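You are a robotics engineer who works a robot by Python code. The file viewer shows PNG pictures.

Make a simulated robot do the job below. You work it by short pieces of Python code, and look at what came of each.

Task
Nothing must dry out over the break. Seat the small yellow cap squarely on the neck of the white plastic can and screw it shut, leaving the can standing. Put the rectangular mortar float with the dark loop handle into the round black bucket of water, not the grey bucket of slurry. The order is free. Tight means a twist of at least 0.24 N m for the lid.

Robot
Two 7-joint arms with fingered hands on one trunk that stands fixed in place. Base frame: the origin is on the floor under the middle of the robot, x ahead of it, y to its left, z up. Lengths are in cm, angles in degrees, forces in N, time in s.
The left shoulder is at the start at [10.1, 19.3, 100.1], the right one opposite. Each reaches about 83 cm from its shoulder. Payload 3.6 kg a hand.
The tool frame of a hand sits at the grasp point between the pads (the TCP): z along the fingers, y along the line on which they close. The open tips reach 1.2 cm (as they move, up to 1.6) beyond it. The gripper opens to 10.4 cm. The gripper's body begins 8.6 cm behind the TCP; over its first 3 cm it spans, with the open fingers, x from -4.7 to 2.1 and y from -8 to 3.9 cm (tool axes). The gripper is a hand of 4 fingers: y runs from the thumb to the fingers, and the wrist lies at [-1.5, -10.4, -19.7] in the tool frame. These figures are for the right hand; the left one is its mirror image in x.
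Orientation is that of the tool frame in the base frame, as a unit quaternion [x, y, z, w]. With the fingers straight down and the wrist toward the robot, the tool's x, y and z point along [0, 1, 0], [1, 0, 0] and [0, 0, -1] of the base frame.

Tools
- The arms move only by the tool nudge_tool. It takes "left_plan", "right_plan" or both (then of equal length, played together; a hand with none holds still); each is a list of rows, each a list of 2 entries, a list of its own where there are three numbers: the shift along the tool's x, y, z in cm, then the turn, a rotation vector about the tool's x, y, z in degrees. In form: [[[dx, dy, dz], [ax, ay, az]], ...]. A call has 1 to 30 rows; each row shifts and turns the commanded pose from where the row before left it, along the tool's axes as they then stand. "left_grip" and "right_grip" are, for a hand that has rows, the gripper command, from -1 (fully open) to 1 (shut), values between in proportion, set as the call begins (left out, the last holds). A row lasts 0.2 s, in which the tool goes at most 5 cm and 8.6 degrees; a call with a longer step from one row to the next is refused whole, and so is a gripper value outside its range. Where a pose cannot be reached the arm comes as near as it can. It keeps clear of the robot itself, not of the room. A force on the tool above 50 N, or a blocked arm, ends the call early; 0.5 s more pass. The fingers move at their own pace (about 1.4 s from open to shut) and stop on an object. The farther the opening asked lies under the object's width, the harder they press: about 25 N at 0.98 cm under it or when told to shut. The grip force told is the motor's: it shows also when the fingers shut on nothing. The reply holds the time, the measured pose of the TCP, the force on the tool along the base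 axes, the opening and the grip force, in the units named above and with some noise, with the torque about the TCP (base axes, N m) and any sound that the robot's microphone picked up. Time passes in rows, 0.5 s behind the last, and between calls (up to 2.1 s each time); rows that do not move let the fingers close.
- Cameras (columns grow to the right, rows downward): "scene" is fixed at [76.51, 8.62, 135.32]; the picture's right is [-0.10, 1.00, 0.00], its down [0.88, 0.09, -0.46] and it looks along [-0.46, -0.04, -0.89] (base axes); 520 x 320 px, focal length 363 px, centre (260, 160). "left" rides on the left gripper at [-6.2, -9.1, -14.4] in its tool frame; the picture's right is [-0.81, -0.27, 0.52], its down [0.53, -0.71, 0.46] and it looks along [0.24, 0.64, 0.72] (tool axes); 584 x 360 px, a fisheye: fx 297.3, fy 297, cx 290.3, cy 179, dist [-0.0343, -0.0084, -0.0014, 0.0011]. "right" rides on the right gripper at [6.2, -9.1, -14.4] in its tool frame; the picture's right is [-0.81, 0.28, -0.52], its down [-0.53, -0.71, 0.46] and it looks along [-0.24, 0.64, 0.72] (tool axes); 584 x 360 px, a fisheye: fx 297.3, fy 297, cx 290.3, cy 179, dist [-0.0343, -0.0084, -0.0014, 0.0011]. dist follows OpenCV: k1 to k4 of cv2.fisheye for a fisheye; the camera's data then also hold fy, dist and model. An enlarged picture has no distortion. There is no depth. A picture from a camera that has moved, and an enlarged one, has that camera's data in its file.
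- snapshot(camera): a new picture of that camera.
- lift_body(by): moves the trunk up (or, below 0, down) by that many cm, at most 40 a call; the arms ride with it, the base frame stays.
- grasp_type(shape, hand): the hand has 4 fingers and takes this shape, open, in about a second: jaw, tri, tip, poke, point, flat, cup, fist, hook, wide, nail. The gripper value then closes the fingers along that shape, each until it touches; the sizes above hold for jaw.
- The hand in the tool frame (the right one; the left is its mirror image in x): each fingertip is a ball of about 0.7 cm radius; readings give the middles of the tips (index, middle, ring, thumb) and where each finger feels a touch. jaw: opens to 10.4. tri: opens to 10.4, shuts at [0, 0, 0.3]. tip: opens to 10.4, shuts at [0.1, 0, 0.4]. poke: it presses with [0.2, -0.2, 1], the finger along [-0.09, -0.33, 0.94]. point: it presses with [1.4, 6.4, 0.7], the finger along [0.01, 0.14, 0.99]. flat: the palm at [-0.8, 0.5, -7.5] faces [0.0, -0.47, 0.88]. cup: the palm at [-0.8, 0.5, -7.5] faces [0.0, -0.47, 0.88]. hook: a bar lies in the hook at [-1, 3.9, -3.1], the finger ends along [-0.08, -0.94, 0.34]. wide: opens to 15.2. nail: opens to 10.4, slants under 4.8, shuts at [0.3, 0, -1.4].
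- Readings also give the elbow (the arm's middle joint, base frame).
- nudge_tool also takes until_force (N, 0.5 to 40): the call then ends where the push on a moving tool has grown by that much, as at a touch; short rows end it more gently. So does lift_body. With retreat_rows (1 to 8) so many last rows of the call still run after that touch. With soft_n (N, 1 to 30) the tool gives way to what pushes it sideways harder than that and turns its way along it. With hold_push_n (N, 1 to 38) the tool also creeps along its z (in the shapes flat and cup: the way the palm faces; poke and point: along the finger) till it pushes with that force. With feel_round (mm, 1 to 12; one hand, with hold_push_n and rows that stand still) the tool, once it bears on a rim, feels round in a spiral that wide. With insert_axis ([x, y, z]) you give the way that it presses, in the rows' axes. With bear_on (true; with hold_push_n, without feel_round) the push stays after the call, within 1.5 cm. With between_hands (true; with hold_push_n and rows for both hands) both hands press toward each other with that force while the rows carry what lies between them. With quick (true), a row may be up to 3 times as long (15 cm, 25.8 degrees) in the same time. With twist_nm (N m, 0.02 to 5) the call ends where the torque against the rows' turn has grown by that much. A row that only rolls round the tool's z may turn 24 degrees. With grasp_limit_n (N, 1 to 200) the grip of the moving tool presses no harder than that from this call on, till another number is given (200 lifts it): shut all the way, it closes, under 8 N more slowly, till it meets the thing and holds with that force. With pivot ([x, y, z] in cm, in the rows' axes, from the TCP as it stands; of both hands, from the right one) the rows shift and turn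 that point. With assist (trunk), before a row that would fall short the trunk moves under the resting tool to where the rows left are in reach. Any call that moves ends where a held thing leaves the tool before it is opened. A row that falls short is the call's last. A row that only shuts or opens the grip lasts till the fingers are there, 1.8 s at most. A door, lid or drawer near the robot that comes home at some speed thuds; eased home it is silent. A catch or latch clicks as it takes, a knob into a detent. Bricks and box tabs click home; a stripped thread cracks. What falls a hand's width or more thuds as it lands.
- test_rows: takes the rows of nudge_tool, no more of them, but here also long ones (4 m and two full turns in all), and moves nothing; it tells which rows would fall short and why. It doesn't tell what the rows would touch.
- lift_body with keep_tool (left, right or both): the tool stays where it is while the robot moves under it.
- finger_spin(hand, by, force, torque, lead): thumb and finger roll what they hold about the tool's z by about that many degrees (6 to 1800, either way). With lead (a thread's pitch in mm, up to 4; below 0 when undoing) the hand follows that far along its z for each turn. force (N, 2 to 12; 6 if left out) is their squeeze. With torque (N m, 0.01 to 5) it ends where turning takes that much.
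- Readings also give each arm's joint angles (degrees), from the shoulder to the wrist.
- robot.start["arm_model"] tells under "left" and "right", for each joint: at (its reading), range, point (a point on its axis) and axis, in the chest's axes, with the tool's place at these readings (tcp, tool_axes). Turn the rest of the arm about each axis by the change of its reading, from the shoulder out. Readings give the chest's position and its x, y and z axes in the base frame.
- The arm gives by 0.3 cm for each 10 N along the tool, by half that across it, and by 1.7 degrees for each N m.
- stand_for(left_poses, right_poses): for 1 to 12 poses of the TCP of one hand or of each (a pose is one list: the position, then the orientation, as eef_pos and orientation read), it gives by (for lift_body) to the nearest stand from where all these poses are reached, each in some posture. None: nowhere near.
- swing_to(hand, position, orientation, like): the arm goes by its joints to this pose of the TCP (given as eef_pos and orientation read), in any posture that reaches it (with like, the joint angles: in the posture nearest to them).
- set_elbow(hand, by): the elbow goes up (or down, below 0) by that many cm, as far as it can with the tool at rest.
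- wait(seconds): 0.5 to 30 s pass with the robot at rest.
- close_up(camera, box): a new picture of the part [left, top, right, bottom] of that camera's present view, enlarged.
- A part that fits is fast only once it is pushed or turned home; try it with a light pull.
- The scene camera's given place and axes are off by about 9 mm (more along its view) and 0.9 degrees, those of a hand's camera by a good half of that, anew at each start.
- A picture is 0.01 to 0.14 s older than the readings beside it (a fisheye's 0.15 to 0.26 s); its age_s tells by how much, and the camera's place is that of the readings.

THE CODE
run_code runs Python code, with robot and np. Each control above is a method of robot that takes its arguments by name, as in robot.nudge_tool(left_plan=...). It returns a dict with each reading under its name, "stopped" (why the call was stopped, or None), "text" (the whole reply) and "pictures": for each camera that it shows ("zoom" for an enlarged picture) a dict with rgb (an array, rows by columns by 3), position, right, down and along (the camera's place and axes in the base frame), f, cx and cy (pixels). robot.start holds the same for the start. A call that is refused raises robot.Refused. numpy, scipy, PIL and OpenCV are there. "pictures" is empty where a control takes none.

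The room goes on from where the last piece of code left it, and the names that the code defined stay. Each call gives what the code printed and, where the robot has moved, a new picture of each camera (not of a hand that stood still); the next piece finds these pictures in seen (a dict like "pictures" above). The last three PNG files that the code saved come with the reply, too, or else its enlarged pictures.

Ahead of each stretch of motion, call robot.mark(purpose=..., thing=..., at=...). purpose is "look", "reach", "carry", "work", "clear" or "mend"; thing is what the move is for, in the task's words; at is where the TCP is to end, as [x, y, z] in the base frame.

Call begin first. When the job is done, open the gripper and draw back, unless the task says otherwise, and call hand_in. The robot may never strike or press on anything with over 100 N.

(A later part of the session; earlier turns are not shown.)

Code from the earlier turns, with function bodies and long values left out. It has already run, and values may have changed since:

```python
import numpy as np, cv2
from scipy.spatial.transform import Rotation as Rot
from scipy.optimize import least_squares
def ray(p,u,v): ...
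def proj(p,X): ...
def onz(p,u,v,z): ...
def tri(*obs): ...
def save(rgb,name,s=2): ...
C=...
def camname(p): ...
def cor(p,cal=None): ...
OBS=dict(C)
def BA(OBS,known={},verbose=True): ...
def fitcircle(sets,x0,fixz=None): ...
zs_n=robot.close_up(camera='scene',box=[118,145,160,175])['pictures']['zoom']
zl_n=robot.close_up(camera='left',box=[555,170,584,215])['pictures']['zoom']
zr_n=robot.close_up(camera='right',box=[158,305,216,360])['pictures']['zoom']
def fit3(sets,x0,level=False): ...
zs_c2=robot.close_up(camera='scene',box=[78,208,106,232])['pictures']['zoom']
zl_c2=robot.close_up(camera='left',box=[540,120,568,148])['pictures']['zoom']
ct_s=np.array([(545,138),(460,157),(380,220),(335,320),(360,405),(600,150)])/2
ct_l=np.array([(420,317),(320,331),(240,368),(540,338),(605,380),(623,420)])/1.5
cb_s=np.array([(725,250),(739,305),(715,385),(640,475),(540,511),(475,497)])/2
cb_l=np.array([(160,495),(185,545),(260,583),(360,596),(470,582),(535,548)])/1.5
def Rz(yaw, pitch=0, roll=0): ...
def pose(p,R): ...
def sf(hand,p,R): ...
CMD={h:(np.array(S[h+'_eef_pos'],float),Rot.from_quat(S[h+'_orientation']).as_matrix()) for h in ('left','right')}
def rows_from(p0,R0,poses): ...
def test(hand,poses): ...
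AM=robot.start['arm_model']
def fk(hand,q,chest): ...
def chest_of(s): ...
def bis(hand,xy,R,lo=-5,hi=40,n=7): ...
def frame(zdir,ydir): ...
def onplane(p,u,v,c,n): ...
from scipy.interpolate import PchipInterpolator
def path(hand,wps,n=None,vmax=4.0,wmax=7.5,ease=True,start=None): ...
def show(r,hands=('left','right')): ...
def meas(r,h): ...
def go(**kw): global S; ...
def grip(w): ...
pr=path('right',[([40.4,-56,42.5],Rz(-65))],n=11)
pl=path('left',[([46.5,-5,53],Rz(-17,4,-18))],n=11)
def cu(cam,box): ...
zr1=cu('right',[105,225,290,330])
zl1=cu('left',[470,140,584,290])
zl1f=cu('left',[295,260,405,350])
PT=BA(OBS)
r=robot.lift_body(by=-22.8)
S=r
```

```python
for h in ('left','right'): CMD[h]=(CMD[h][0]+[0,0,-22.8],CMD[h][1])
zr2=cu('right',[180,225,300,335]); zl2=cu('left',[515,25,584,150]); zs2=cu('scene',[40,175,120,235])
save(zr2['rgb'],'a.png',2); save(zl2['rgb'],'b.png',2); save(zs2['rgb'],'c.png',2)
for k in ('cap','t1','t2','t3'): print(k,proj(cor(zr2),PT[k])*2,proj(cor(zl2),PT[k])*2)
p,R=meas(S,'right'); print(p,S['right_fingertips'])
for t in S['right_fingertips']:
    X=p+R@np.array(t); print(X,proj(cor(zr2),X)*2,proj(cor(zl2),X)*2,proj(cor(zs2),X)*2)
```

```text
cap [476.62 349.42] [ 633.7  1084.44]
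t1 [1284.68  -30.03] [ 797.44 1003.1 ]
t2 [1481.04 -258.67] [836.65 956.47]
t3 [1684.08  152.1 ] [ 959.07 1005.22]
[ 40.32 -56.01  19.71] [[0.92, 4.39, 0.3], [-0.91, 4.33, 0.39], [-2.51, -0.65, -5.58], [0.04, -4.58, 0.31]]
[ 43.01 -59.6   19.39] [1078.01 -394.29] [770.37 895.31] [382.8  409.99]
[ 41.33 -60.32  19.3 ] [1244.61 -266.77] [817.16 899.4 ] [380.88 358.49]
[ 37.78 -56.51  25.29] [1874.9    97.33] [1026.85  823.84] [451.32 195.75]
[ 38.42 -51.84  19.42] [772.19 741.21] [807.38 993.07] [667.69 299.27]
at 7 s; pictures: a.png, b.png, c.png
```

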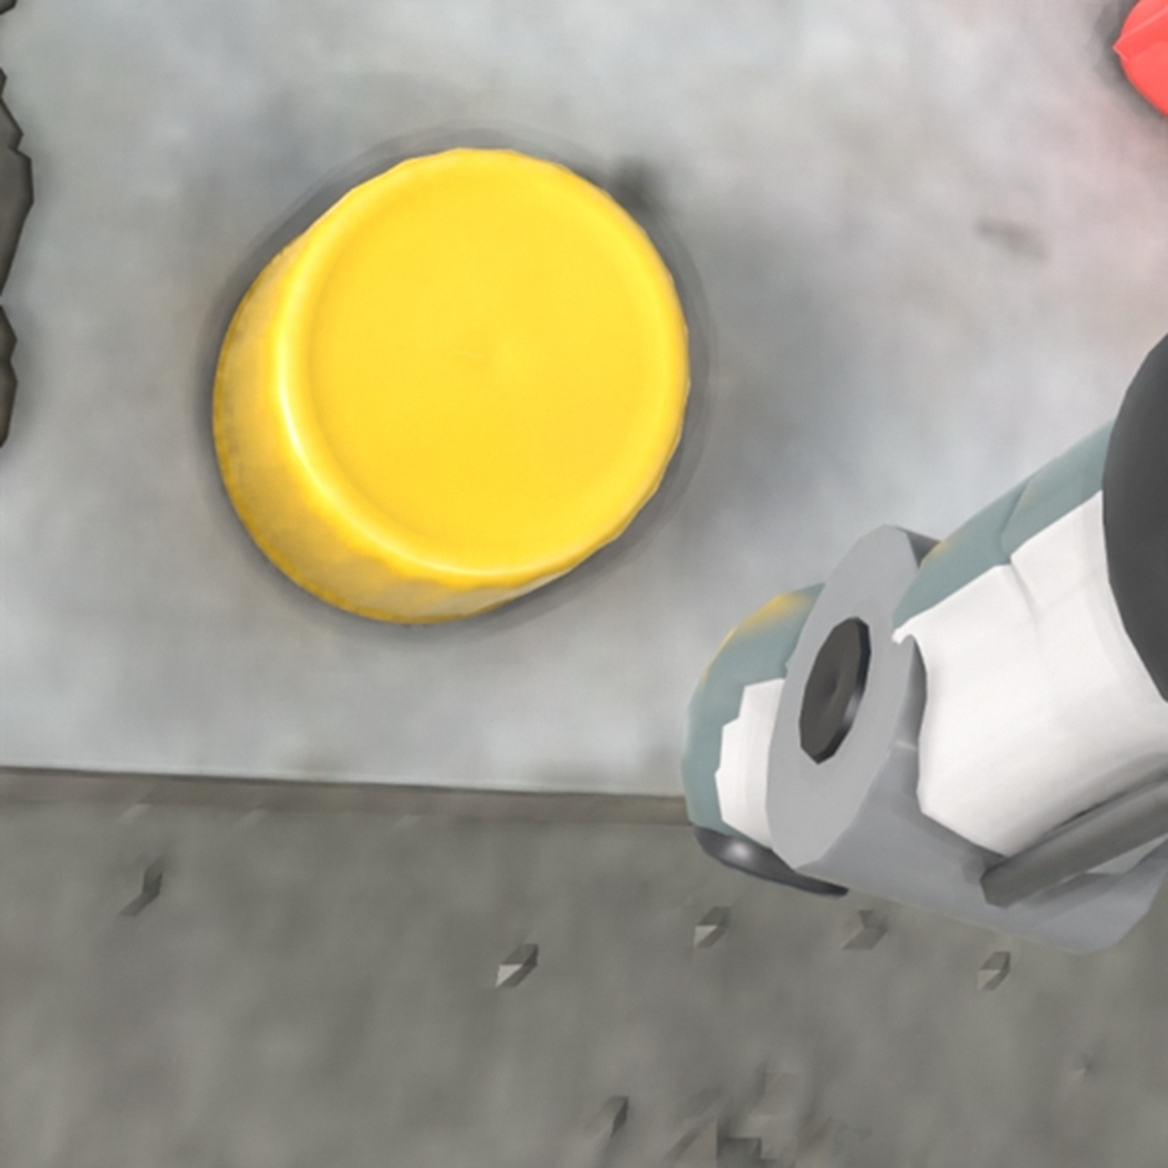

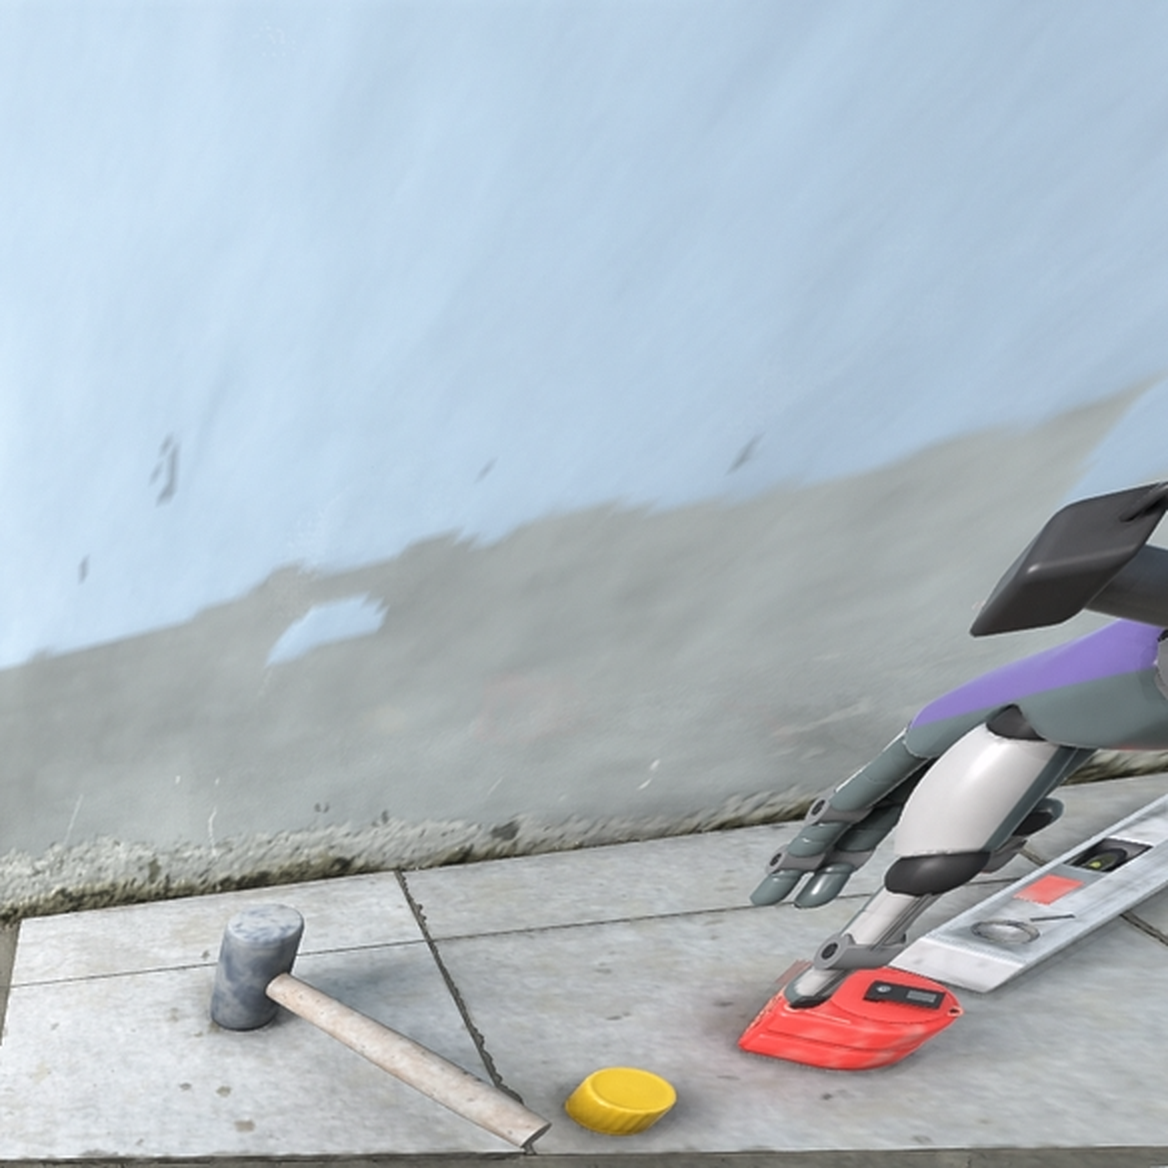

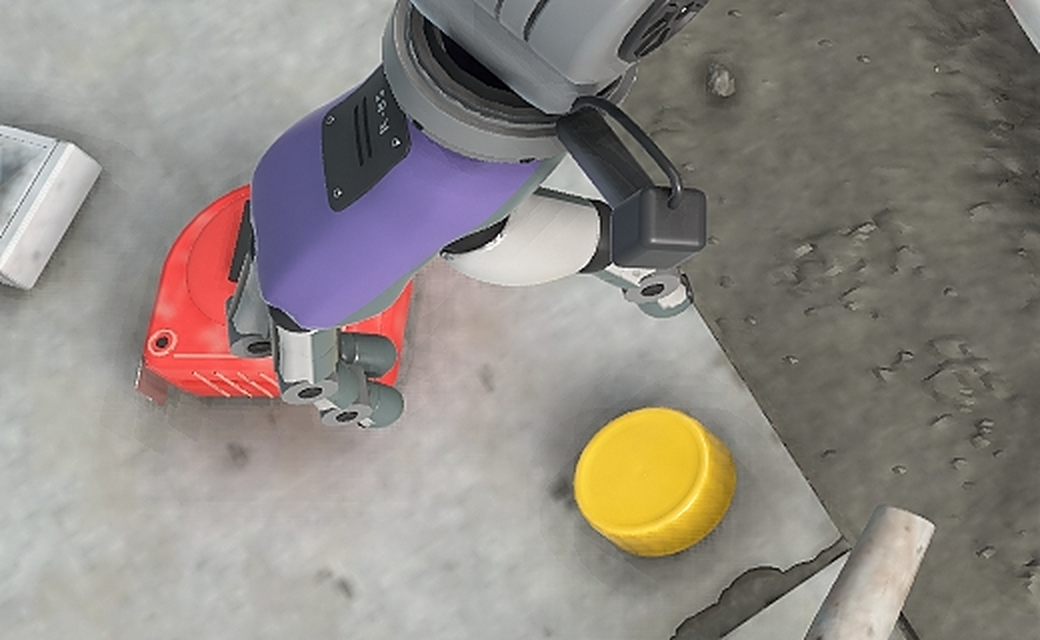

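```python
OBS['cap']+=[(zr2,479/2,358/2),(zl2,629/2,1088/2)]
OBS['t3']+=[(zl2,954/2,1011/2)]
p,R=meas(S,'right'); ft=[p+R@np.array(t) for t in S['right_fingertips']]
KN={'i':(ft[0],[(zl2,766/2,891/2),(zs2,383/2,406/2)]),'m':(ft[1],[(zl2,812/2,894/2),(zs2,377/2,356/2)]),'t':(ft[3],[(zl2,805/2,990/2),(zs2,668/2,297/2)])}
PT=BA(OBS,KN)
zr2f=cu('right',[270,135,350,210]); save(zr2f['rgb'],'a.png',1.5)
print([proj(cor(zr2f),x)*1.5 for x in ft[:2]])
ct_r=np.array([(470,149),(560,165),(650,240),(689,370),(660,490),(600,550),(380,177)])/2
cb_r=np.array([(230,325),(213,410),(235,510),(310,592),(410,624),(480,612)])/2
print('top',fitcircle([(zs_c2,ct_s),(zl_c2,ct_l),(zr2,ct_r)],[40.3,-56,9.2,2.3]))
print('bot',fitcircle([(zs_c2,cb_s),(zl_c2,cb_l),(zr2,cb_r)],[40.3,-56,7.2,2.3]))
for yaw in (-65,):
  for z in (8.4,8,7.6):
    print(z,test('right',path('right',[([41,-56.3,z],Rz(yaw))]))['text'])
```

```text
{'scene': array([ 0.09, -0.34, -1.38,  0.07,  0.1 , -0.76]), 'left': array([-0.19,  0.07,  0.17, -0.32, -0.15,  0.1 ]), 'right': array([ 0.26,  0.12,  0.32,  0.1 , -0.06, -0.48])}
A [ 42.13 -16.09   3.27] [0.18 0.16 0.37] [0.11, 0.09, 0.1, 0.1]
B [48.02  3.93  3.31] [0.25 0.23 0.4 ] [0.1, 0.05, 0.04, 0.11]
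C [54.42  2.01  5.48] [0.28 0.23 0.41] [0.01, 0.02, 0.01]
D [ 48.61 -17.94   5.48] [0.2  0.16 0.35] [0.07, 0.11, 0.04, 0.14]
neck [ 24.22 -37.9   27.04] [0.1  0.13 0.27] [0.01, 0.08, 0.06, 0.06]
cap [ 40.98 -56.43   8.11] [0.1  0.14 0.23] [0.02, 0.13, 0.15, 0.18, 0.06, 0.09]
t1 [ 38.22 -67.82   9.36] [0.11 0.2  0.33] [0.03, 0.04, 0.13, 0.06, 0.1]
t2 [ 38.71 -73.57   9.57] [0.12 0.26 0.37] [0.03, 0.02, 0.08, 0.06]
t3 [ 32.42 -71.69   9.36] [0.11 0.2  0.27] [0.0, 0.07, 0.09, 0.16, 0.16]
ham [ 42.28 -45.88  10.58] [0.28 0.3  0.69] [0.06, 0.06]
rib1 [35.48 31.35 25.76] [0.29 0.42 0.38] [0.12, 0.12]
rib2 [32.09 54.85 25.36] [0.36 0.61 0.43] [0.05, 0.05]
rib3 [45.54 56.71 25.35] [0.39 0.59 0.42] [0.02, 0.02]
[array([229.83, 471.47]), array([448.14, 638.03])]
top (array([ 40.88, -56.6 ,   7.76,   2.33]), np.float64(0.11450296717863928))
bot (array([ 40.89, -56.61,   5.73,   2.37]), np.float64(0.059457617128247264))
8.4 every row is in reach
right fingertips at the last pose, as now bent (base frame): [[43.6, -59.9, 8.0], [42.0, -60.7, 8.0], [38.4, -56.8, 13.9], [39.1, -52.3, 8.1]]
8 every row is in reach
right fingertips at the last pose, as now bent (base frame): [[43.6, -59.9, 7.6], [42.0, -60.7, 7.6], [38.4, -56.8, 13.5], [39.1, -52.3, 7.7]]
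7.6 right hand would fall short: row 5 (row 5: the arm is stretched; short by 0.5 cm and 0.0 degrees; no clear posture reaches the last pose from here; with assist the robot looks for a place from which the rows are in reach)
right fingertips at the last pose, as now bent (base frame): [[43.6, -59.9, 7.2], [42.0, -60.7, 7.2], [38.4, -56.8, 13.1], [39.1, -52.3, 7.3]]
at 7 s; pictures: scene, a.png
```

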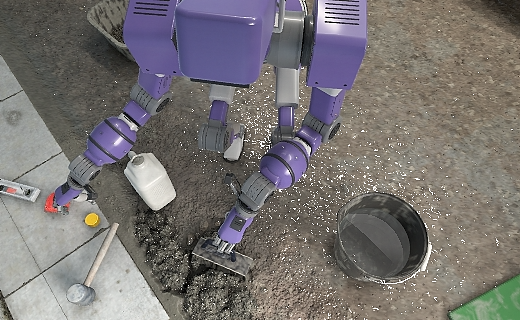

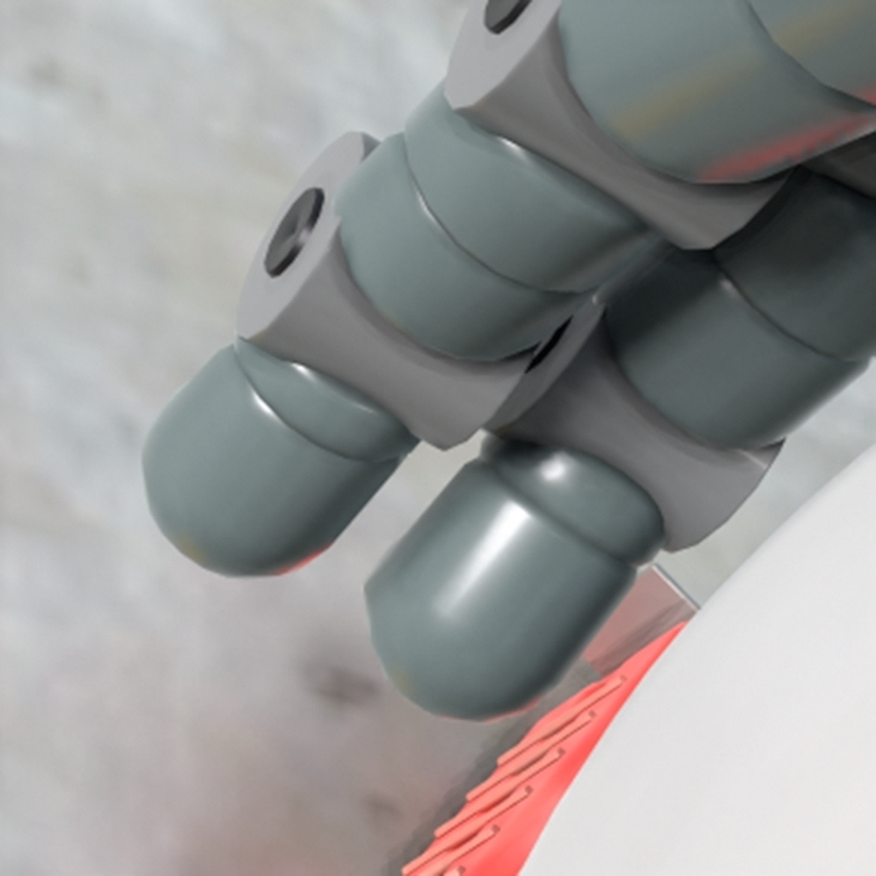

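```python
def yellow(p,minarea=200):
    im=p['rgb'].astype(np.float32); s=4
    im=cv2.resize(im,None,fx=s,fy=s,interpolation=cv2.INTER_LINEAR)
    m=((im[...,0]+im[...,1])/2-im[...,2]>45)&(im[...,1]>0.55*im[...,0])
    cs,_=cv2.findContours(m.astype(np.uint8),cv2.RETR_EXTERNAL,cv2.CHAIN_APPROX_NONE)
    c=max(cs,key=cv2.contourArea); h=cv2.convexHull(c)[:,0,:].astype(float)
    return (h+0.5)/s
ang=np.linspace(0,2*np.pi,48,endpoint=False); DIRS=np.stack([np.cos(ang),np.sin(ang)],1)
th=np.linspace(0,2*np.pi,180,endpoint=False)
def cyl(c,rt,rb,h,R=np.eye(3)):
    a=np.stack([np.cos(th),np.sin(th),0*th],1)
    return np.concatenate([a*(rt-0.12),a*rt-[0,0,0.15],a*rb-[0,0,h]])@R.T+c
def capfit(pics,x0=(41,-56.4,8,2.3,2.37,2.0),usecal=True):
    hs=[(cor(p) if usecal else p,(yellow(p)@DIRS.T).max(0)) for p in pics]
    def res(x):
        X=cyl(x[:3],*x[3:6]); r=[]
        for q,sup in hs:
            sc=np.linalg.norm(proj(q,x[:3]+0.1*q['right'])-proj(q,x[:3]))/0.1
            r.append(((proj(q,X)@DIRS.T).max(0)-sup)/sc)
        return np.concatenate(r)
    s=least_squares(res,x0); return s.x,np.std(s.fun)
print(capfit([zr1,zr2])); print(capfit([zr1,zr2],usecal=False))
print(capfit([zr1,zr2,zs_c2])); print(capfit([zr1,zr2,zs_c2,zl_c2,zl1,zl2]))
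# free-centre per view, shared size: distance from apparent size only
for p in (zr1,zr2,zs_c2,zl_c2,zl1,zl2):
    q=cor(p); sup=(yellow(p)@DIRS.T).max(0)
    for rr in (2.33,):
        s=least_squares(lambda x:(proj(q,cyl(x[:3],rr,rr+0.05,x[3]))@DIRS.T).max(0)-sup,[41,-56.4,8,2]); print(s.x,np.linalg.norm(s.x[:3]-q['position']))
```

```text
(array([ 40.98, -56.31,   8.67,   2.33,   2.35,   1.92]), np.float64(0.07474583861264225))
(array([ 41.3 , -55.94,   8.92,   2.3 ,   2.37,   1.88]), np.float64(0.1078323900602513))
(array([ 40.98, -56.47,   8.19,   2.34,   2.37,   2.21]), np.float64(0.07291567695365621))
(array([ 40.96, -56.53,   8.03,   2.35,   2.36,   2.22]), np.float64(0.08111496957450512))
[ 41.08 -56.35   8.58   1.99] 49.35822088043202
[ 40.86 -56.54   8.2    2.11] 27.920411629905413
[ 41.06 -56.32   8.43   2.19] 148.2105646003266
[ 40.9  -56.51   8.01   2.17] 80.3802476208578
[ 41.09 -56.93   7.79   2.28] 81.1251540674667
[ 40.87 -56.48   8.03   2.24] 65.08852806953718
at 7 s; pictures: none, as the robot has not moved
```

```python
hd=np.array([np.cos(np.radians(-65)),np.sin(np.radians(-65)),0])
for off in (0.6,0.9,1.2,1.5):
  for z in (7.7,7.5,7.3):
    t=np.array([40.92,-56.5,z])-off*hd
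    print(off,z,test('right',path('right',[(t,Rz(-65))]))['text'].split('\n')[0][:100])
def ik(hand,p,R,q0,chest,w0=1e-3):
    m=AM[hand]; lo=np.array(m['range'])[:,0]+1e-3; hi=np.array(m['range'])[:,1]-1e-3
    def res(q):
        a,B,_=fk(hand,q,chest)
        return np.r_[a-p,np.degrees(Rot.from_matrix(B.T@R).as_rotvec())*0.3,(q-q0)*w0]
    s=least_squares(res,np.clip(q0,lo,hi),bounds=(lo,hi)); return s.x,np.linalg.norm(s.fun[:6])
ch=chest_of(S)
print(fk('right',S['right_joint angles'],ch)[0])
for off in (0,0.6,1.2,1.8):
    print(off,ik('right',np.array([40.92,-56.5,7.5])-off*hd,Rz(-65),np.array(S['right_joint angles']),ch))
```

```text
0.6 7.7 every row is in reach
0.6 7.5 every row is in reach
0.6 7.3 right hand would fall short: row 5 (row 5: the arm is stretched; short by 0.5 cm and 0.0 degrees; no
0.9 7.7 every row is in reach
0.9 7.5 every row is in reach
0.9 7.3 every row is in reach
1.2 7.7 every row is in reach
1.2 7.5 every row is in reach
1.2 7.3 every row is in reach
1.5 7.7 every row is in reach
1.5 7.5 every row is in reach
1.5 7.3 every row is in reach
[ 40.25 -56.09  19.73]
0 (array([ 62.8 ,  25.33,  27.96,  11.25, -46.96,  -8.14,  79.34]), np.float64(0.5182860053507019))
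0.6 (array([ 62.41,  25.05,  26.3 ,  11.49, -47.38,  -8.38,  81.57]), np.float64(0.19077226705957173))
1.2 (array([ 59.42,  21.95,  35.3 ,  18.93, -36.97, -10.46,  63.05]), np.float64(0.005146294278666983))
1.8 (array([ 56.57,  19.71,  36.37,  25.28, -30.29, -12.99,  56.08]), np.float64(0.0020701933196513086))
at 7 s; pictures: scene
```

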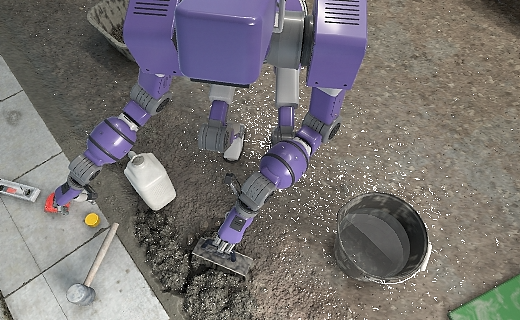

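```python
tg=np.array([40.92,-56.5,7.5])-1.3*hd
robot.mark(purpose='reach',thing='small yellow cap',at=[float(a) for a in tg])
r=go(right=path('right',[(tg,Rz(-65))],vmax=2.6),right_grip=grip(9.3)); print(r['right_fingertips'])
zr3=cu('right',[215,130,365,340]); zl3=cu('left',[520,85,584,150])
save(zr3['rgb'],'a.png',1.5); save(zl3['rgb'],'b.png',1.5)
```

```text
t 8.7 stopped None
right [40.43, -55.44, 7.39] [0.976, 0.217, 0.001, 0.002] F [0.8, 0.2, -0.7] T [0.0, -0.02, 0.0] open 9.21 gf 0.0 q [58.7, 21.2, 37.2, 20.9, -34.9, -11.0, 59.2]
   right joints allow a turn about the tool's z of : [10.0, 0.0]
   trunk travel left (down, up) : [0.0, 53.6]
   chest position : [15.01, -0.04, 78.9]
[[0.87, 5.4, 0.4], [-0.8, 5.32, 0.38], [-2.51, -0.65, -5.58], [-0.05, -5.38, 0.37]]
at 9 s; pictures: scene, right, a.png, b.png
```

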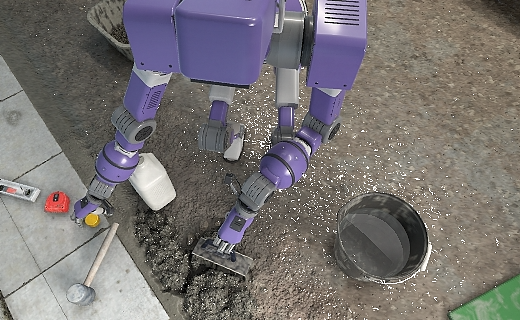

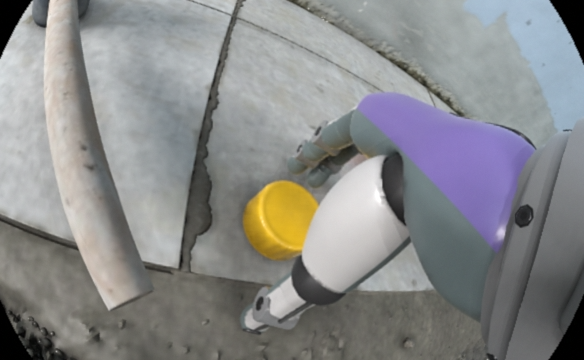

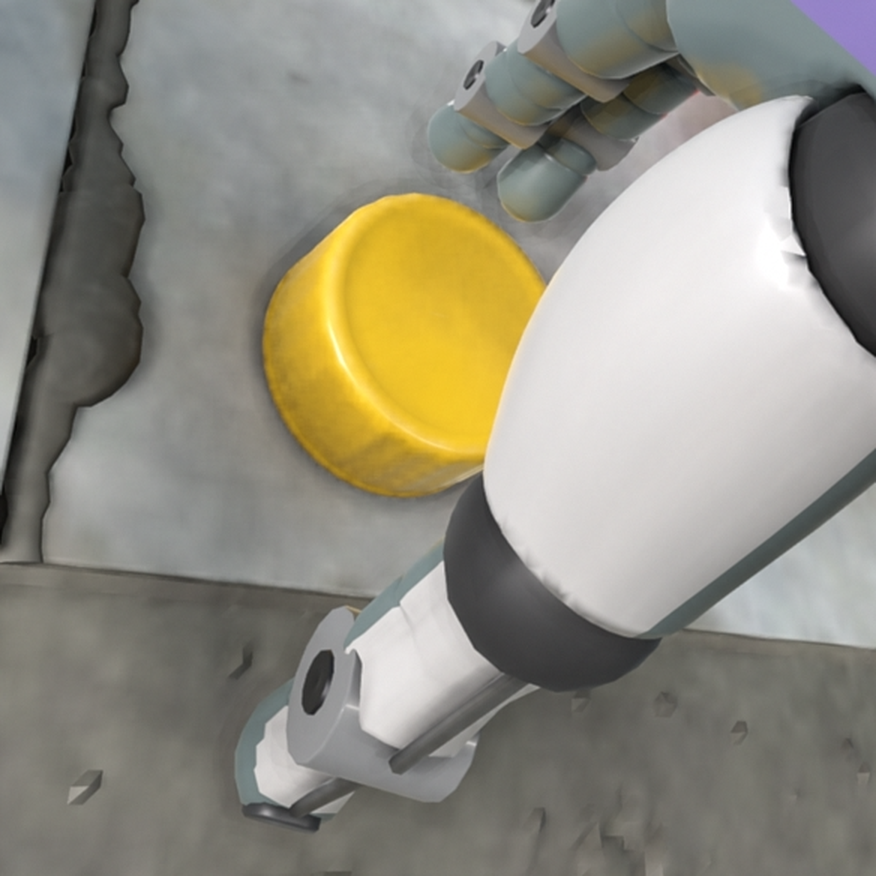

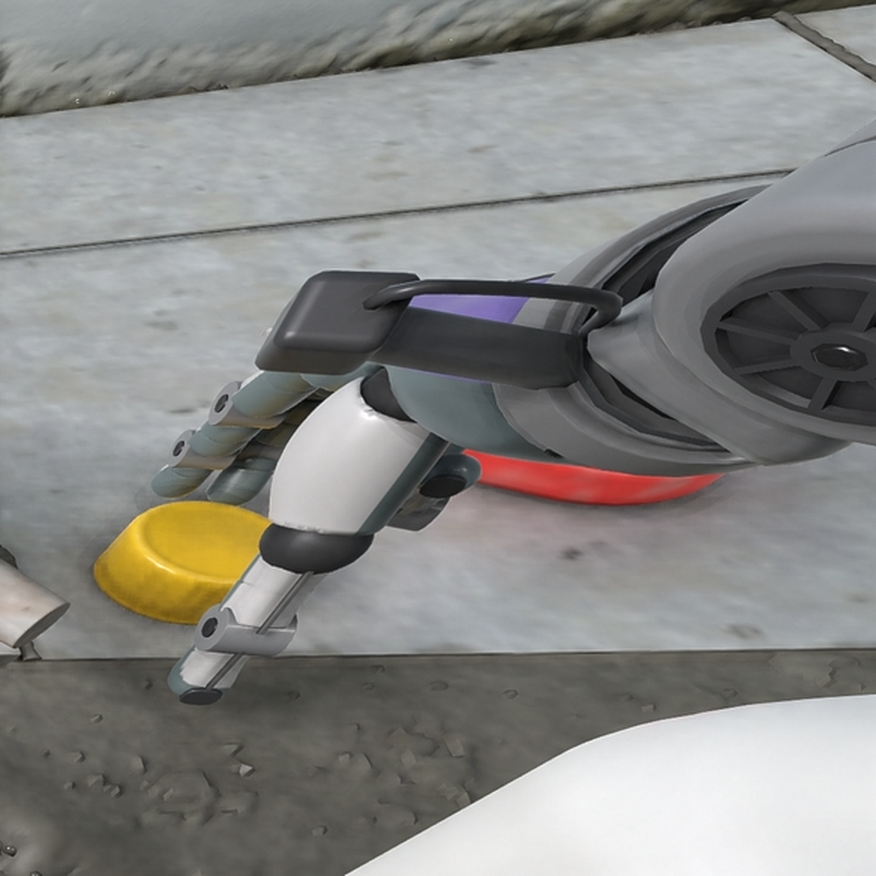

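```python
def cap_in_view(p,x0,R=np.eye(3),rr=2.35,h=None,sel=None):
    q=cor(p); sup=(yellow(p)@DIRS.T).max(0)
    if sel is None: sel=np.ones(len(ang),bool)
    def res(x):
        return ((proj(q,cyl(x[:3],rr-0.02,rr+0.02,h or x[3],R))@DIRS.T).max(0)-sup)[sel]
    s=least_squares(res,list(x0)+[2.1]); return s.x,np.std(s.fun)
a=np.degrees(ang); sel=(a>=75)&(a<=315)
x,e=cap_in_view(zr3,[41,-56.4,8],sel=sel); print(x,e)
p,R=meas(S,'right'); print('tool',R.T@(x[:3]-p))
OBS['cap']+=[(zr3,441/1.5,322/1.5)]
print(tri((cor(zr3),441/1.5,322/1.5),(cor(zl3),213/1.5,541/1.5),(cor(zs_c2),503/2,297/2)))
```

```text
[ 41.03 -56.27   7.95   2.16] 0.20215860921477255
tool [ 0.19  1.01 -0.56]
(array([ 40.95, -56.43,   7.89]), [0.3, 0.2, 0.13])
at 9 s; pictures: none, as the robot has not moved
```

```python
robot.mark(purpose='reach',thing='small yellow cap',at=[float(a) for a in tg])
r=go(right=[CMD['right']],right_grip=1.0); print(r['right_fingertips'])
zr4=cu('right',[215,130,365,340]); zl4=cu('left',[520,100,575,150])
save(zr4['rgb'],'a.png',1.5); save(zl4['rgb'],'b.png',1.5)
```

```text
t 11.4 stopped None
right [40.43, -55.44, 7.4] [0.976, 0.216, 0.0, 0.002] F [0.2, -0.4, -0.6] T [-0.01, -0.02, 0.02] open 3.58 gf 24.7 q [58.6, 21.1, 37.2, 21.1, -34.8, -11.2, 59.1]
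   left_mean force : [-0.16, 0.03, -0.11]
   right_mean force : [-0.05, -0.09, 0.05]
   right_touch : [[0.67, 2.12, 0.41], [-0.84, 2.14, 0.39], None, [-0.03, -2.41, 0.34]]
   right joints allow a turn about the tool's z of : [10.0, 0.0]
   trunk travel left (down, up) : [0.0, 53.6]
   chest position : [15.01, -0.04, 78.9]
[[0.89, 2.55, 0.43], [-0.93, 2.62, 0.41], [-2.53, -0.66, -6.06], [-0.05, -2.87, 0.34]]
at 11 s; pictures: scene, right, a.png, b.png
```

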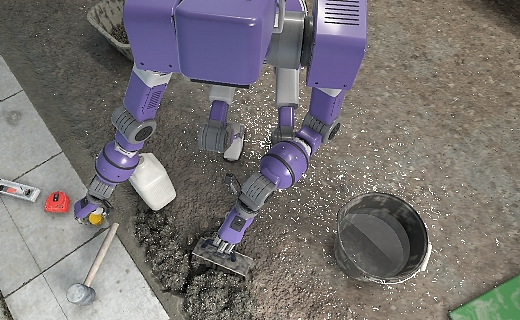

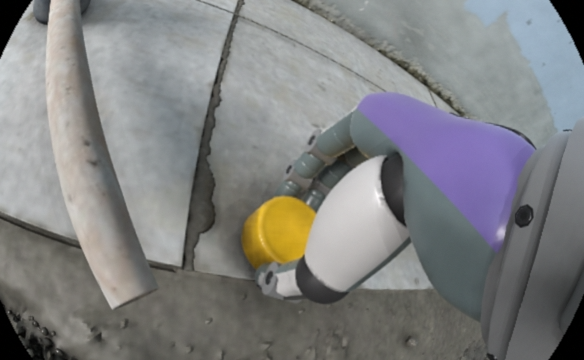

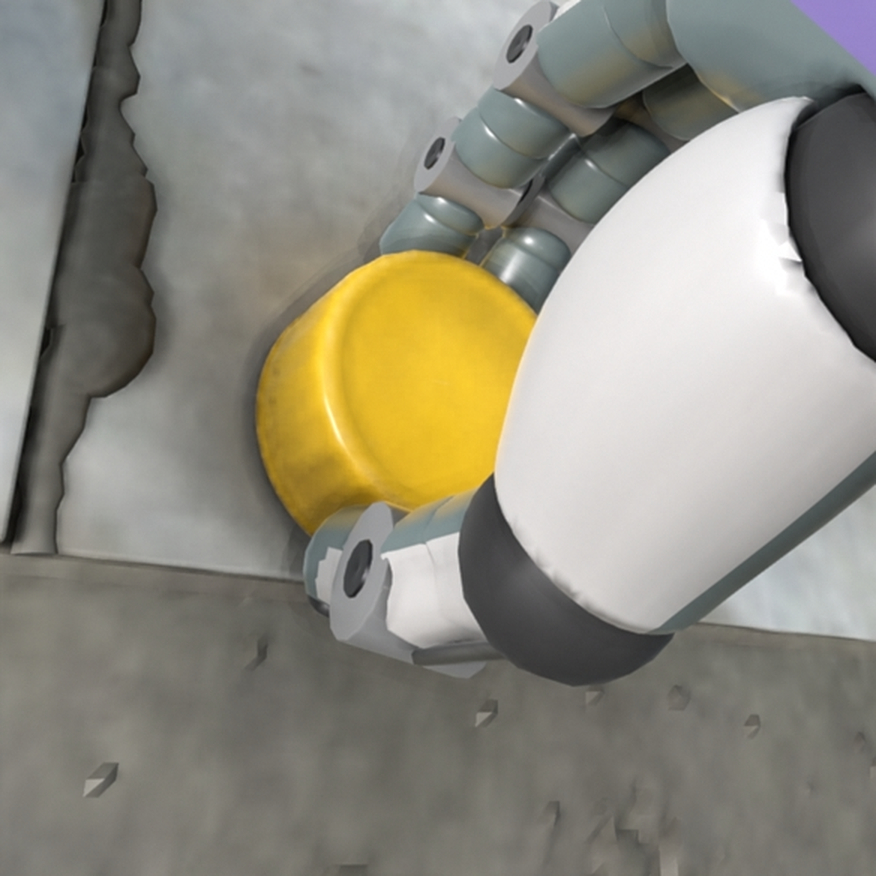

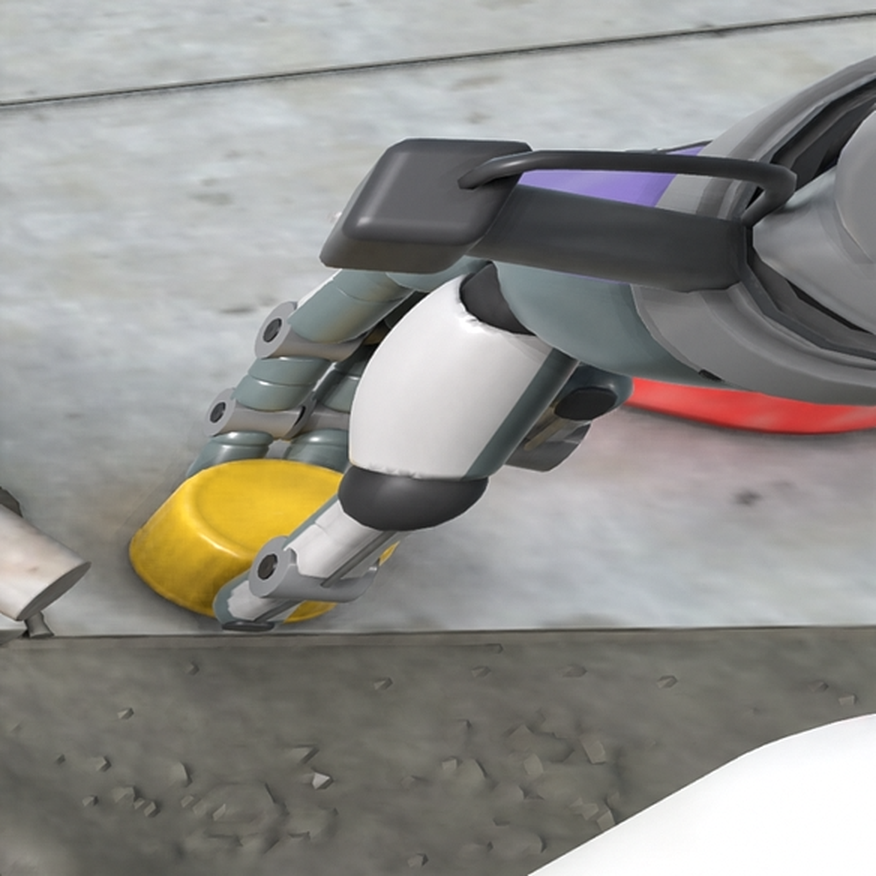

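```python
NK=np.array([24.22,-37.9,27.0])
def carry_wps(Y0,zend=33):
    p0=CMD['right'][0]
    return [(p0+[-0.3,0.4,5],Rz(-65)),([37,-51.5,24],Rz(-65+(Y0+65)*0.25)),([32,-46,32.5],Rz(-65+(Y0+65)*0.55)),([NK[0],NK[1],zend],Rz(Y0))]
for Y0 in (30,60,90,120,150):
    wps=carry_wps(Y0)+[(NK+[0,0,1.3],Rz(Y0))]
    ys=list(range(Y0-20,Y0-381,-20))
    wps+=[(NK+[0,0,1.0],Rz(y)) for y in ys]
    r=test('right',wps); print(Y0,r['text'].split('\n')[0][:330])
```

```text
30 right hand would fall short: row 14, 15, 16, 17, 18, 19, 20, 21, 22, 23 (row 14: the arm would meet the robot's body; short by 0.0 cm and 3.0 degrees; another posture of the arm reaches the last pose; with assist the robot looks for a place from which the rows are in reach)
60 right hand would fall short: row 16, 17, 18, 19, 20, 21, 22, 23, 24 (row 16: the arm would meet the robot's body; short by 0.0 cm and 13.0 degrees; another posture of the arm reaches the last pose; with assist the robot looks for a place from which the rows are in reach)
90 right hand would fall short: row 17, 18, 19, 20, 21, 22, 23, 24 (row 17: the arm would meet the robot's body; short by 0.0 cm and 3.0 degrees; another posture of the arm reaches the last pose; with assist the robot looks for a place from which the rows are in reach)
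120 right hand would fall short: row 19, 20, 21, 22, 23, 24 (row 19: the arm would meet the robot's body; short by 0.0 cm and 13.0 degrees; another posture of the arm reaches the last pose; with assist the robot looks for a place from which the rows are in reach)
150 right hand would fall short: row 21, 22, 23, 24 (row 21: the arm would meet the robot's body; short by 0.0 cm and 22.0 degrees; another posture of the arm reaches the last pose; with assist the robot looks for a place from which the rows are in reach)
at 11 s; pictures: scene
```

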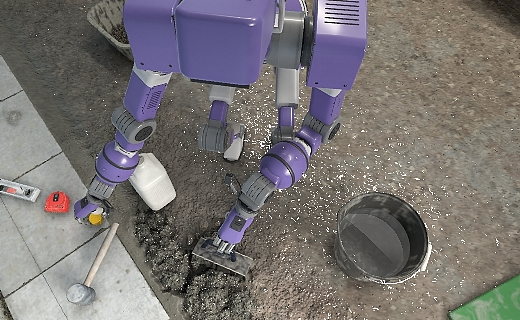

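```python
for Y0 in (150,170,190,210):
    wps=carry_wps(Y0)+[(NK+[0,0,1.3],Rz(Y0))]
    ys=list(range(Y0-20,-161,-20))
    wps+=[(NK+[0,0,1.0],Rz(y)) for y in ys]
    r=test('right',wps); print(Y0,r['text'].split('\n')[0][:330])
q=np.array(S['right_joint angles']); ch=chest_of(S)
for pp,RR in path('right',carry_wps(150))[::2]+[(NK+[0,0,1],Rz(y)) for y in range(150,-170,-20)]:
    q,e=ik('right',pp,RR,q,ch,w0=3e-3); pts=fk('right',q,ch)[2]
    print(pp,round(np.degrees(np.arctan2(RR[1,1],RR[0,1]))),q.round(),round(e,2),'elbow',pts[3].round(),'wrist',pts[5].round())
```

```text
150 every row is in reach
170 right hand would fall short: row 21 (row 21: the arm would meet the robot's body; short by 0.0 cm and 3.0 degrees; another posture of the arm reaches the last pose; with assist the robot looks for a place from which the rows are in reach)
190 right hand would fall short: row 22 (row 22: the arm would meet the robot's body; short by 0.0 cm and 3.0 degrees; another posture of the arm reaches the last pose; with assist the robot looks for a place from which the rows are in reach)
210 right hand would fall short: row 23 (row 23: the arm would meet the robot's body; short by 0.0 cm and 3.0 degrees; another posture of the arm reaches the last pose; with assist the robot looks for a place from which the rows are in reach)
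[ 40.25 -55.16   9.89] -65 [ 48.  18.  31.  44. -14. -24.  49.] 0.0 elbow [ 19. -31.  48.] wrist [ 34. -46.  30.]
[ 39.67 -54.44  15.34] -56 [ 33.  22.  24.  68.   3. -34.  40.] 0.0 elbow [ 12. -32.  49.] wrist [ 33. -47.  35.]
[ 38.89 -53.56  18.84] -41 [ 22.  31.  18.  79.  18. -31.  33.] 0.0 elbow [  8. -36.  53.] wrist [ 30. -48.  39.]
[ 37.99 -52.58  21.53] -26 [ 11.  44.  11.  84.  32. -23.  27.] 0.0 elbow [  6. -41.  58.] wrist [ 28. -49.  41.]
[ 37.03 -51.53  23.92] -12 [  1.  60.   4.  88.  41. -10.  27.] 0.0 elbow [  7. -46.  65.] wrist [ 27. -51.  44.]
[ 36.01 -50.4   26.45] 3 [-12.  74.   3.  90.  42.   4.  30.] 0.0 elbow [ 11. -49.  71.] wrist [ 26. -52.  46.]
[ 34.88 -49.14  28.96] 18 [-38.  81.  23.  92.  27.  14.  39.] 0.01 elbow [ 13. -50.  74.] wrist [ 25. -54.  49.]
[ 33.69 -47.84  31.04] 32 [-56.  80.  42.  94.   3.  22.  52.] 0.01 elbow [ 12. -50.  76.] wrist [ 26. -55.  51.]
[ 32.5  -46.54  32.31] 47 [-63.  79.  50.  94. -12.  30.  55.] 0.0 elbow [ 12. -50.  77.] wrist [ 26. -55.  52.]
[ 31.34 -45.29  32.58] 62 [-64.  81.  53.  94. -22.  37.  53.] 0.0 elbow [ 13. -50.  77.] wrist [ 28. -55.  52.]
[ 30.18 -44.06  32.71] 76 [-65.  82.  56.  94. -31.  43.  51.] 0.0 elbow [ 14. -51.  77.] wrist [ 29. -55.  52.]
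[ 29.01 -42.82  32.82] 91 [-66.  83.  58.  96. -41.  49.  48.] 0.0 elbow [ 15. -51.  76.] wrist [ 31. -53.  53.]
[ 27.83 -41.59  32.9 ] 106 [-66.  85.  59.  99. -51.  53.  46.] 0.0 elbow [ 15. -51.  76.] wrist [ 32. -51.  53.]
[ 26.64 -40.37  32.95] 120 [-66.  86.  60. 103. -61.  57.  45.] 0.0 elbow [ 16. -51.  76.] wrist [ 33. -49.  53.]
[ 25.45 -39.15  32.99] 135 [-66.  88.  60. 108. -71.  61.  44.] 0.0 elbow [ 17. -51.  76.] wrist [ 34. -45.  53.]
[ 24.43 -38.11  33.  ] 147 [-66.  89.  59. 113. -79.  64.  43.] 0.0 elbow [ 18. -51.  75.] wrist [ 34. -42.  53.]
[ 24.22 -37.9   28.  ] 150 [-66.  99.  50. 105. -77.  54.  39.] 0.0 elbow [ 22. -50.  73.] wrist [ 34. -42.  48.]
[ 24.22 -37.9   28.  ] 130 [-66.  95.  49. 102. -64.  47.  41.] 0.0 elbow [ 20. -50.  74.] wrist [ 32. -45.  48.]
[ 24.22 -37.9   28.  ] 110 [-66.  92.  46. 101. -49.  40.  41.] 0.0 elbow [ 18. -50.  74.] wrist [ 29. -47.  48.]
[ 24.22 -37.9   28.  ] 90 [-66.  88.  42. 101. -31.  32.  37.] 0.0 elbow [ 16. -51.  75.] wrist [ 26. -48.  48.]
[ 24.22 -37.9   28.  ] 70 [-58.  84.  31. 103.  -9.  24.  29.] 0.0 elbow [ 14. -50.  75.] wrist [ 22. -48.  48.]
[ 24.22 -37.9   28.  ] 50 [-44.  75.  19. 107.  -1.  17.  31.] 0.0 elbow [  9. -50.  75.] wrist [ 19. -47.  48.]
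[ 24.22 -37.9   28.  ] 30 [-38.  63.  17. 111.   4.   8.  34.] 0.0 elbow [  3. -47.  73.] wrist [ 16. -44.  48.]
[ 24.22 -37.9   28.  ] 10 [-32.  49.  17. 116.   6.  -4.  37.] 0.0 elbow [ -3. -43.  71.] wrist [ 14. -41.  48.]
[ 24.22 -37.9   28.  ] -10 [-26.  34.  18. 120.   5. -17.  41.] 0.0 elbow [ -7. -37.  68.] wrist [ 14. -38.  48.]
[ 24.22 -37.9   28.  ] -30 [-20.  19.  20. 124.  -0. -31.  46.] 0.0 elbow [-10. -30.  64.] wrist [ 14. -34.  48.]
[ 24.22 -37.9   28.  ] -50 [-12.   5.  22. 127.  -8. -44.  52.] 0.0 elbow [ -9. -23.  59.] wrist [ 16. -31.  48.]
[ 24.22 -37.9   28.  ] -70 [ -3.  -6.  24. 129. -17. -57.  60.] 0.0 elbow [ -6. -17.  56.] wrist [ 19. -29.  48.]
[ 24.22 -37.9   28.  ] -90 [  6. -14.  27. 128. -26. -69.  68.] 0.0 elbow [ -2. -13.  53.] wrist [ 23. -27.  48.]
[ 24.22 -37.9   28.  ] -110 [ 17. -19.  31. 126. -34. -81.  77.] 0.0 elbow [  3. -11.  50.] wrist [ 26. -28.  48.]
[ 24.22 -37.9   28.  ] -130 [ 27. -21.  36. 123. -40. -92.  87.] 0.0 elbow [  8. -10.  49.] wrist [ 30. -29.  48.]
[ 24.22 -37.9   28.  ] -150 [  36.  -20.   43.  118.  -43. -102.   97.] 0.0 elbow [ 13. -10.  48.] wrist [ 33. -31.  48.]
at 11 s; pictures: scene
```

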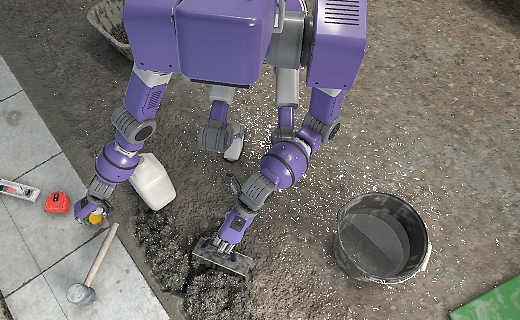

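```python
Y0=160
p0=CMD['right'][0]
ts=np.array([0,0.12,0.45,0.72,1.0])
ps=np.array([p0,p0+[-0.3,0.4,4.5],[36,-50,26],[29.5,-43.5,33.5],[NK[0],NK[1],32]])
f=PchipInterpolator(ts,ps); N=30
wy=np.ones(N); wy[:2]=[0.1,0.5]; wy[-2:]=[0.7,0.35]; ys=-65+(Y0+65)*np.cumsum(wy)/wy.sum()
ws=np.ones(N); ws[-2:]=[0.7,0.35]; ss=np.cumsum(ws)/ws.sum()
pc=[(f(min(s,1)),Rz(y)) for s,y in zip(ss,ys)]
t=test('right',pc); print(t['text'])
if t['text'].startswith('every'):
    robot.mark(purpose='carry',thing='small yellow cap',at=[float(NK[0]),float(NK[1]),32.0])
    r=go(right=pc); print(r['right_fingertips'],r['right_elbow'])
    zr5=cu('right',[190,170,350,340]); zs5=cu('scene',[108,125,168,185])
    save(zr5['rgb'],'a.png',2); save(zs5['rgb'],'b.png',2.5)
```

```text
every row is in reach
right fingertips at the last pose, as now bent (base frame): [[21.6, -37.9, 31.6], [22.1, -36.2, 31.6], [25.7, -35.8, 38.0], [27.0, -38.9, 31.7]]
t 17.8 stopped None
right [24.35, -37.99, 32.05] [-0.573, 0.819, -0.001, 0.002] F [0.8, -0.5, 0.4] T [0.01, -0.01, -0.03] open 3.49 gf 25.1 q [41.1, 86.2, -46.1, 113.5, -89.0, 70.3, 40.1]
   right_touch : [[0.72, 2.13, 0.34], [-0.93, 2.22, 0.47], None, [-0.09, -2.28, 0.26]]
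   right joints allow a turn about the tool's z of : [210.0, -100.0]
   trunk travel left (down, up) : [0.0, 53.6]
   chest position : [15.01, -0.04, 78.9]
[[0.8, 2.4, 0.4], [-0.97, 2.6, 0.42], [-2.51, -0.38, -6.57], [-0.03, -2.77, 0.36]] [17.84, -50.49, 73.08]
at 18 s; pictures: scene, right, a.png, b.png
```

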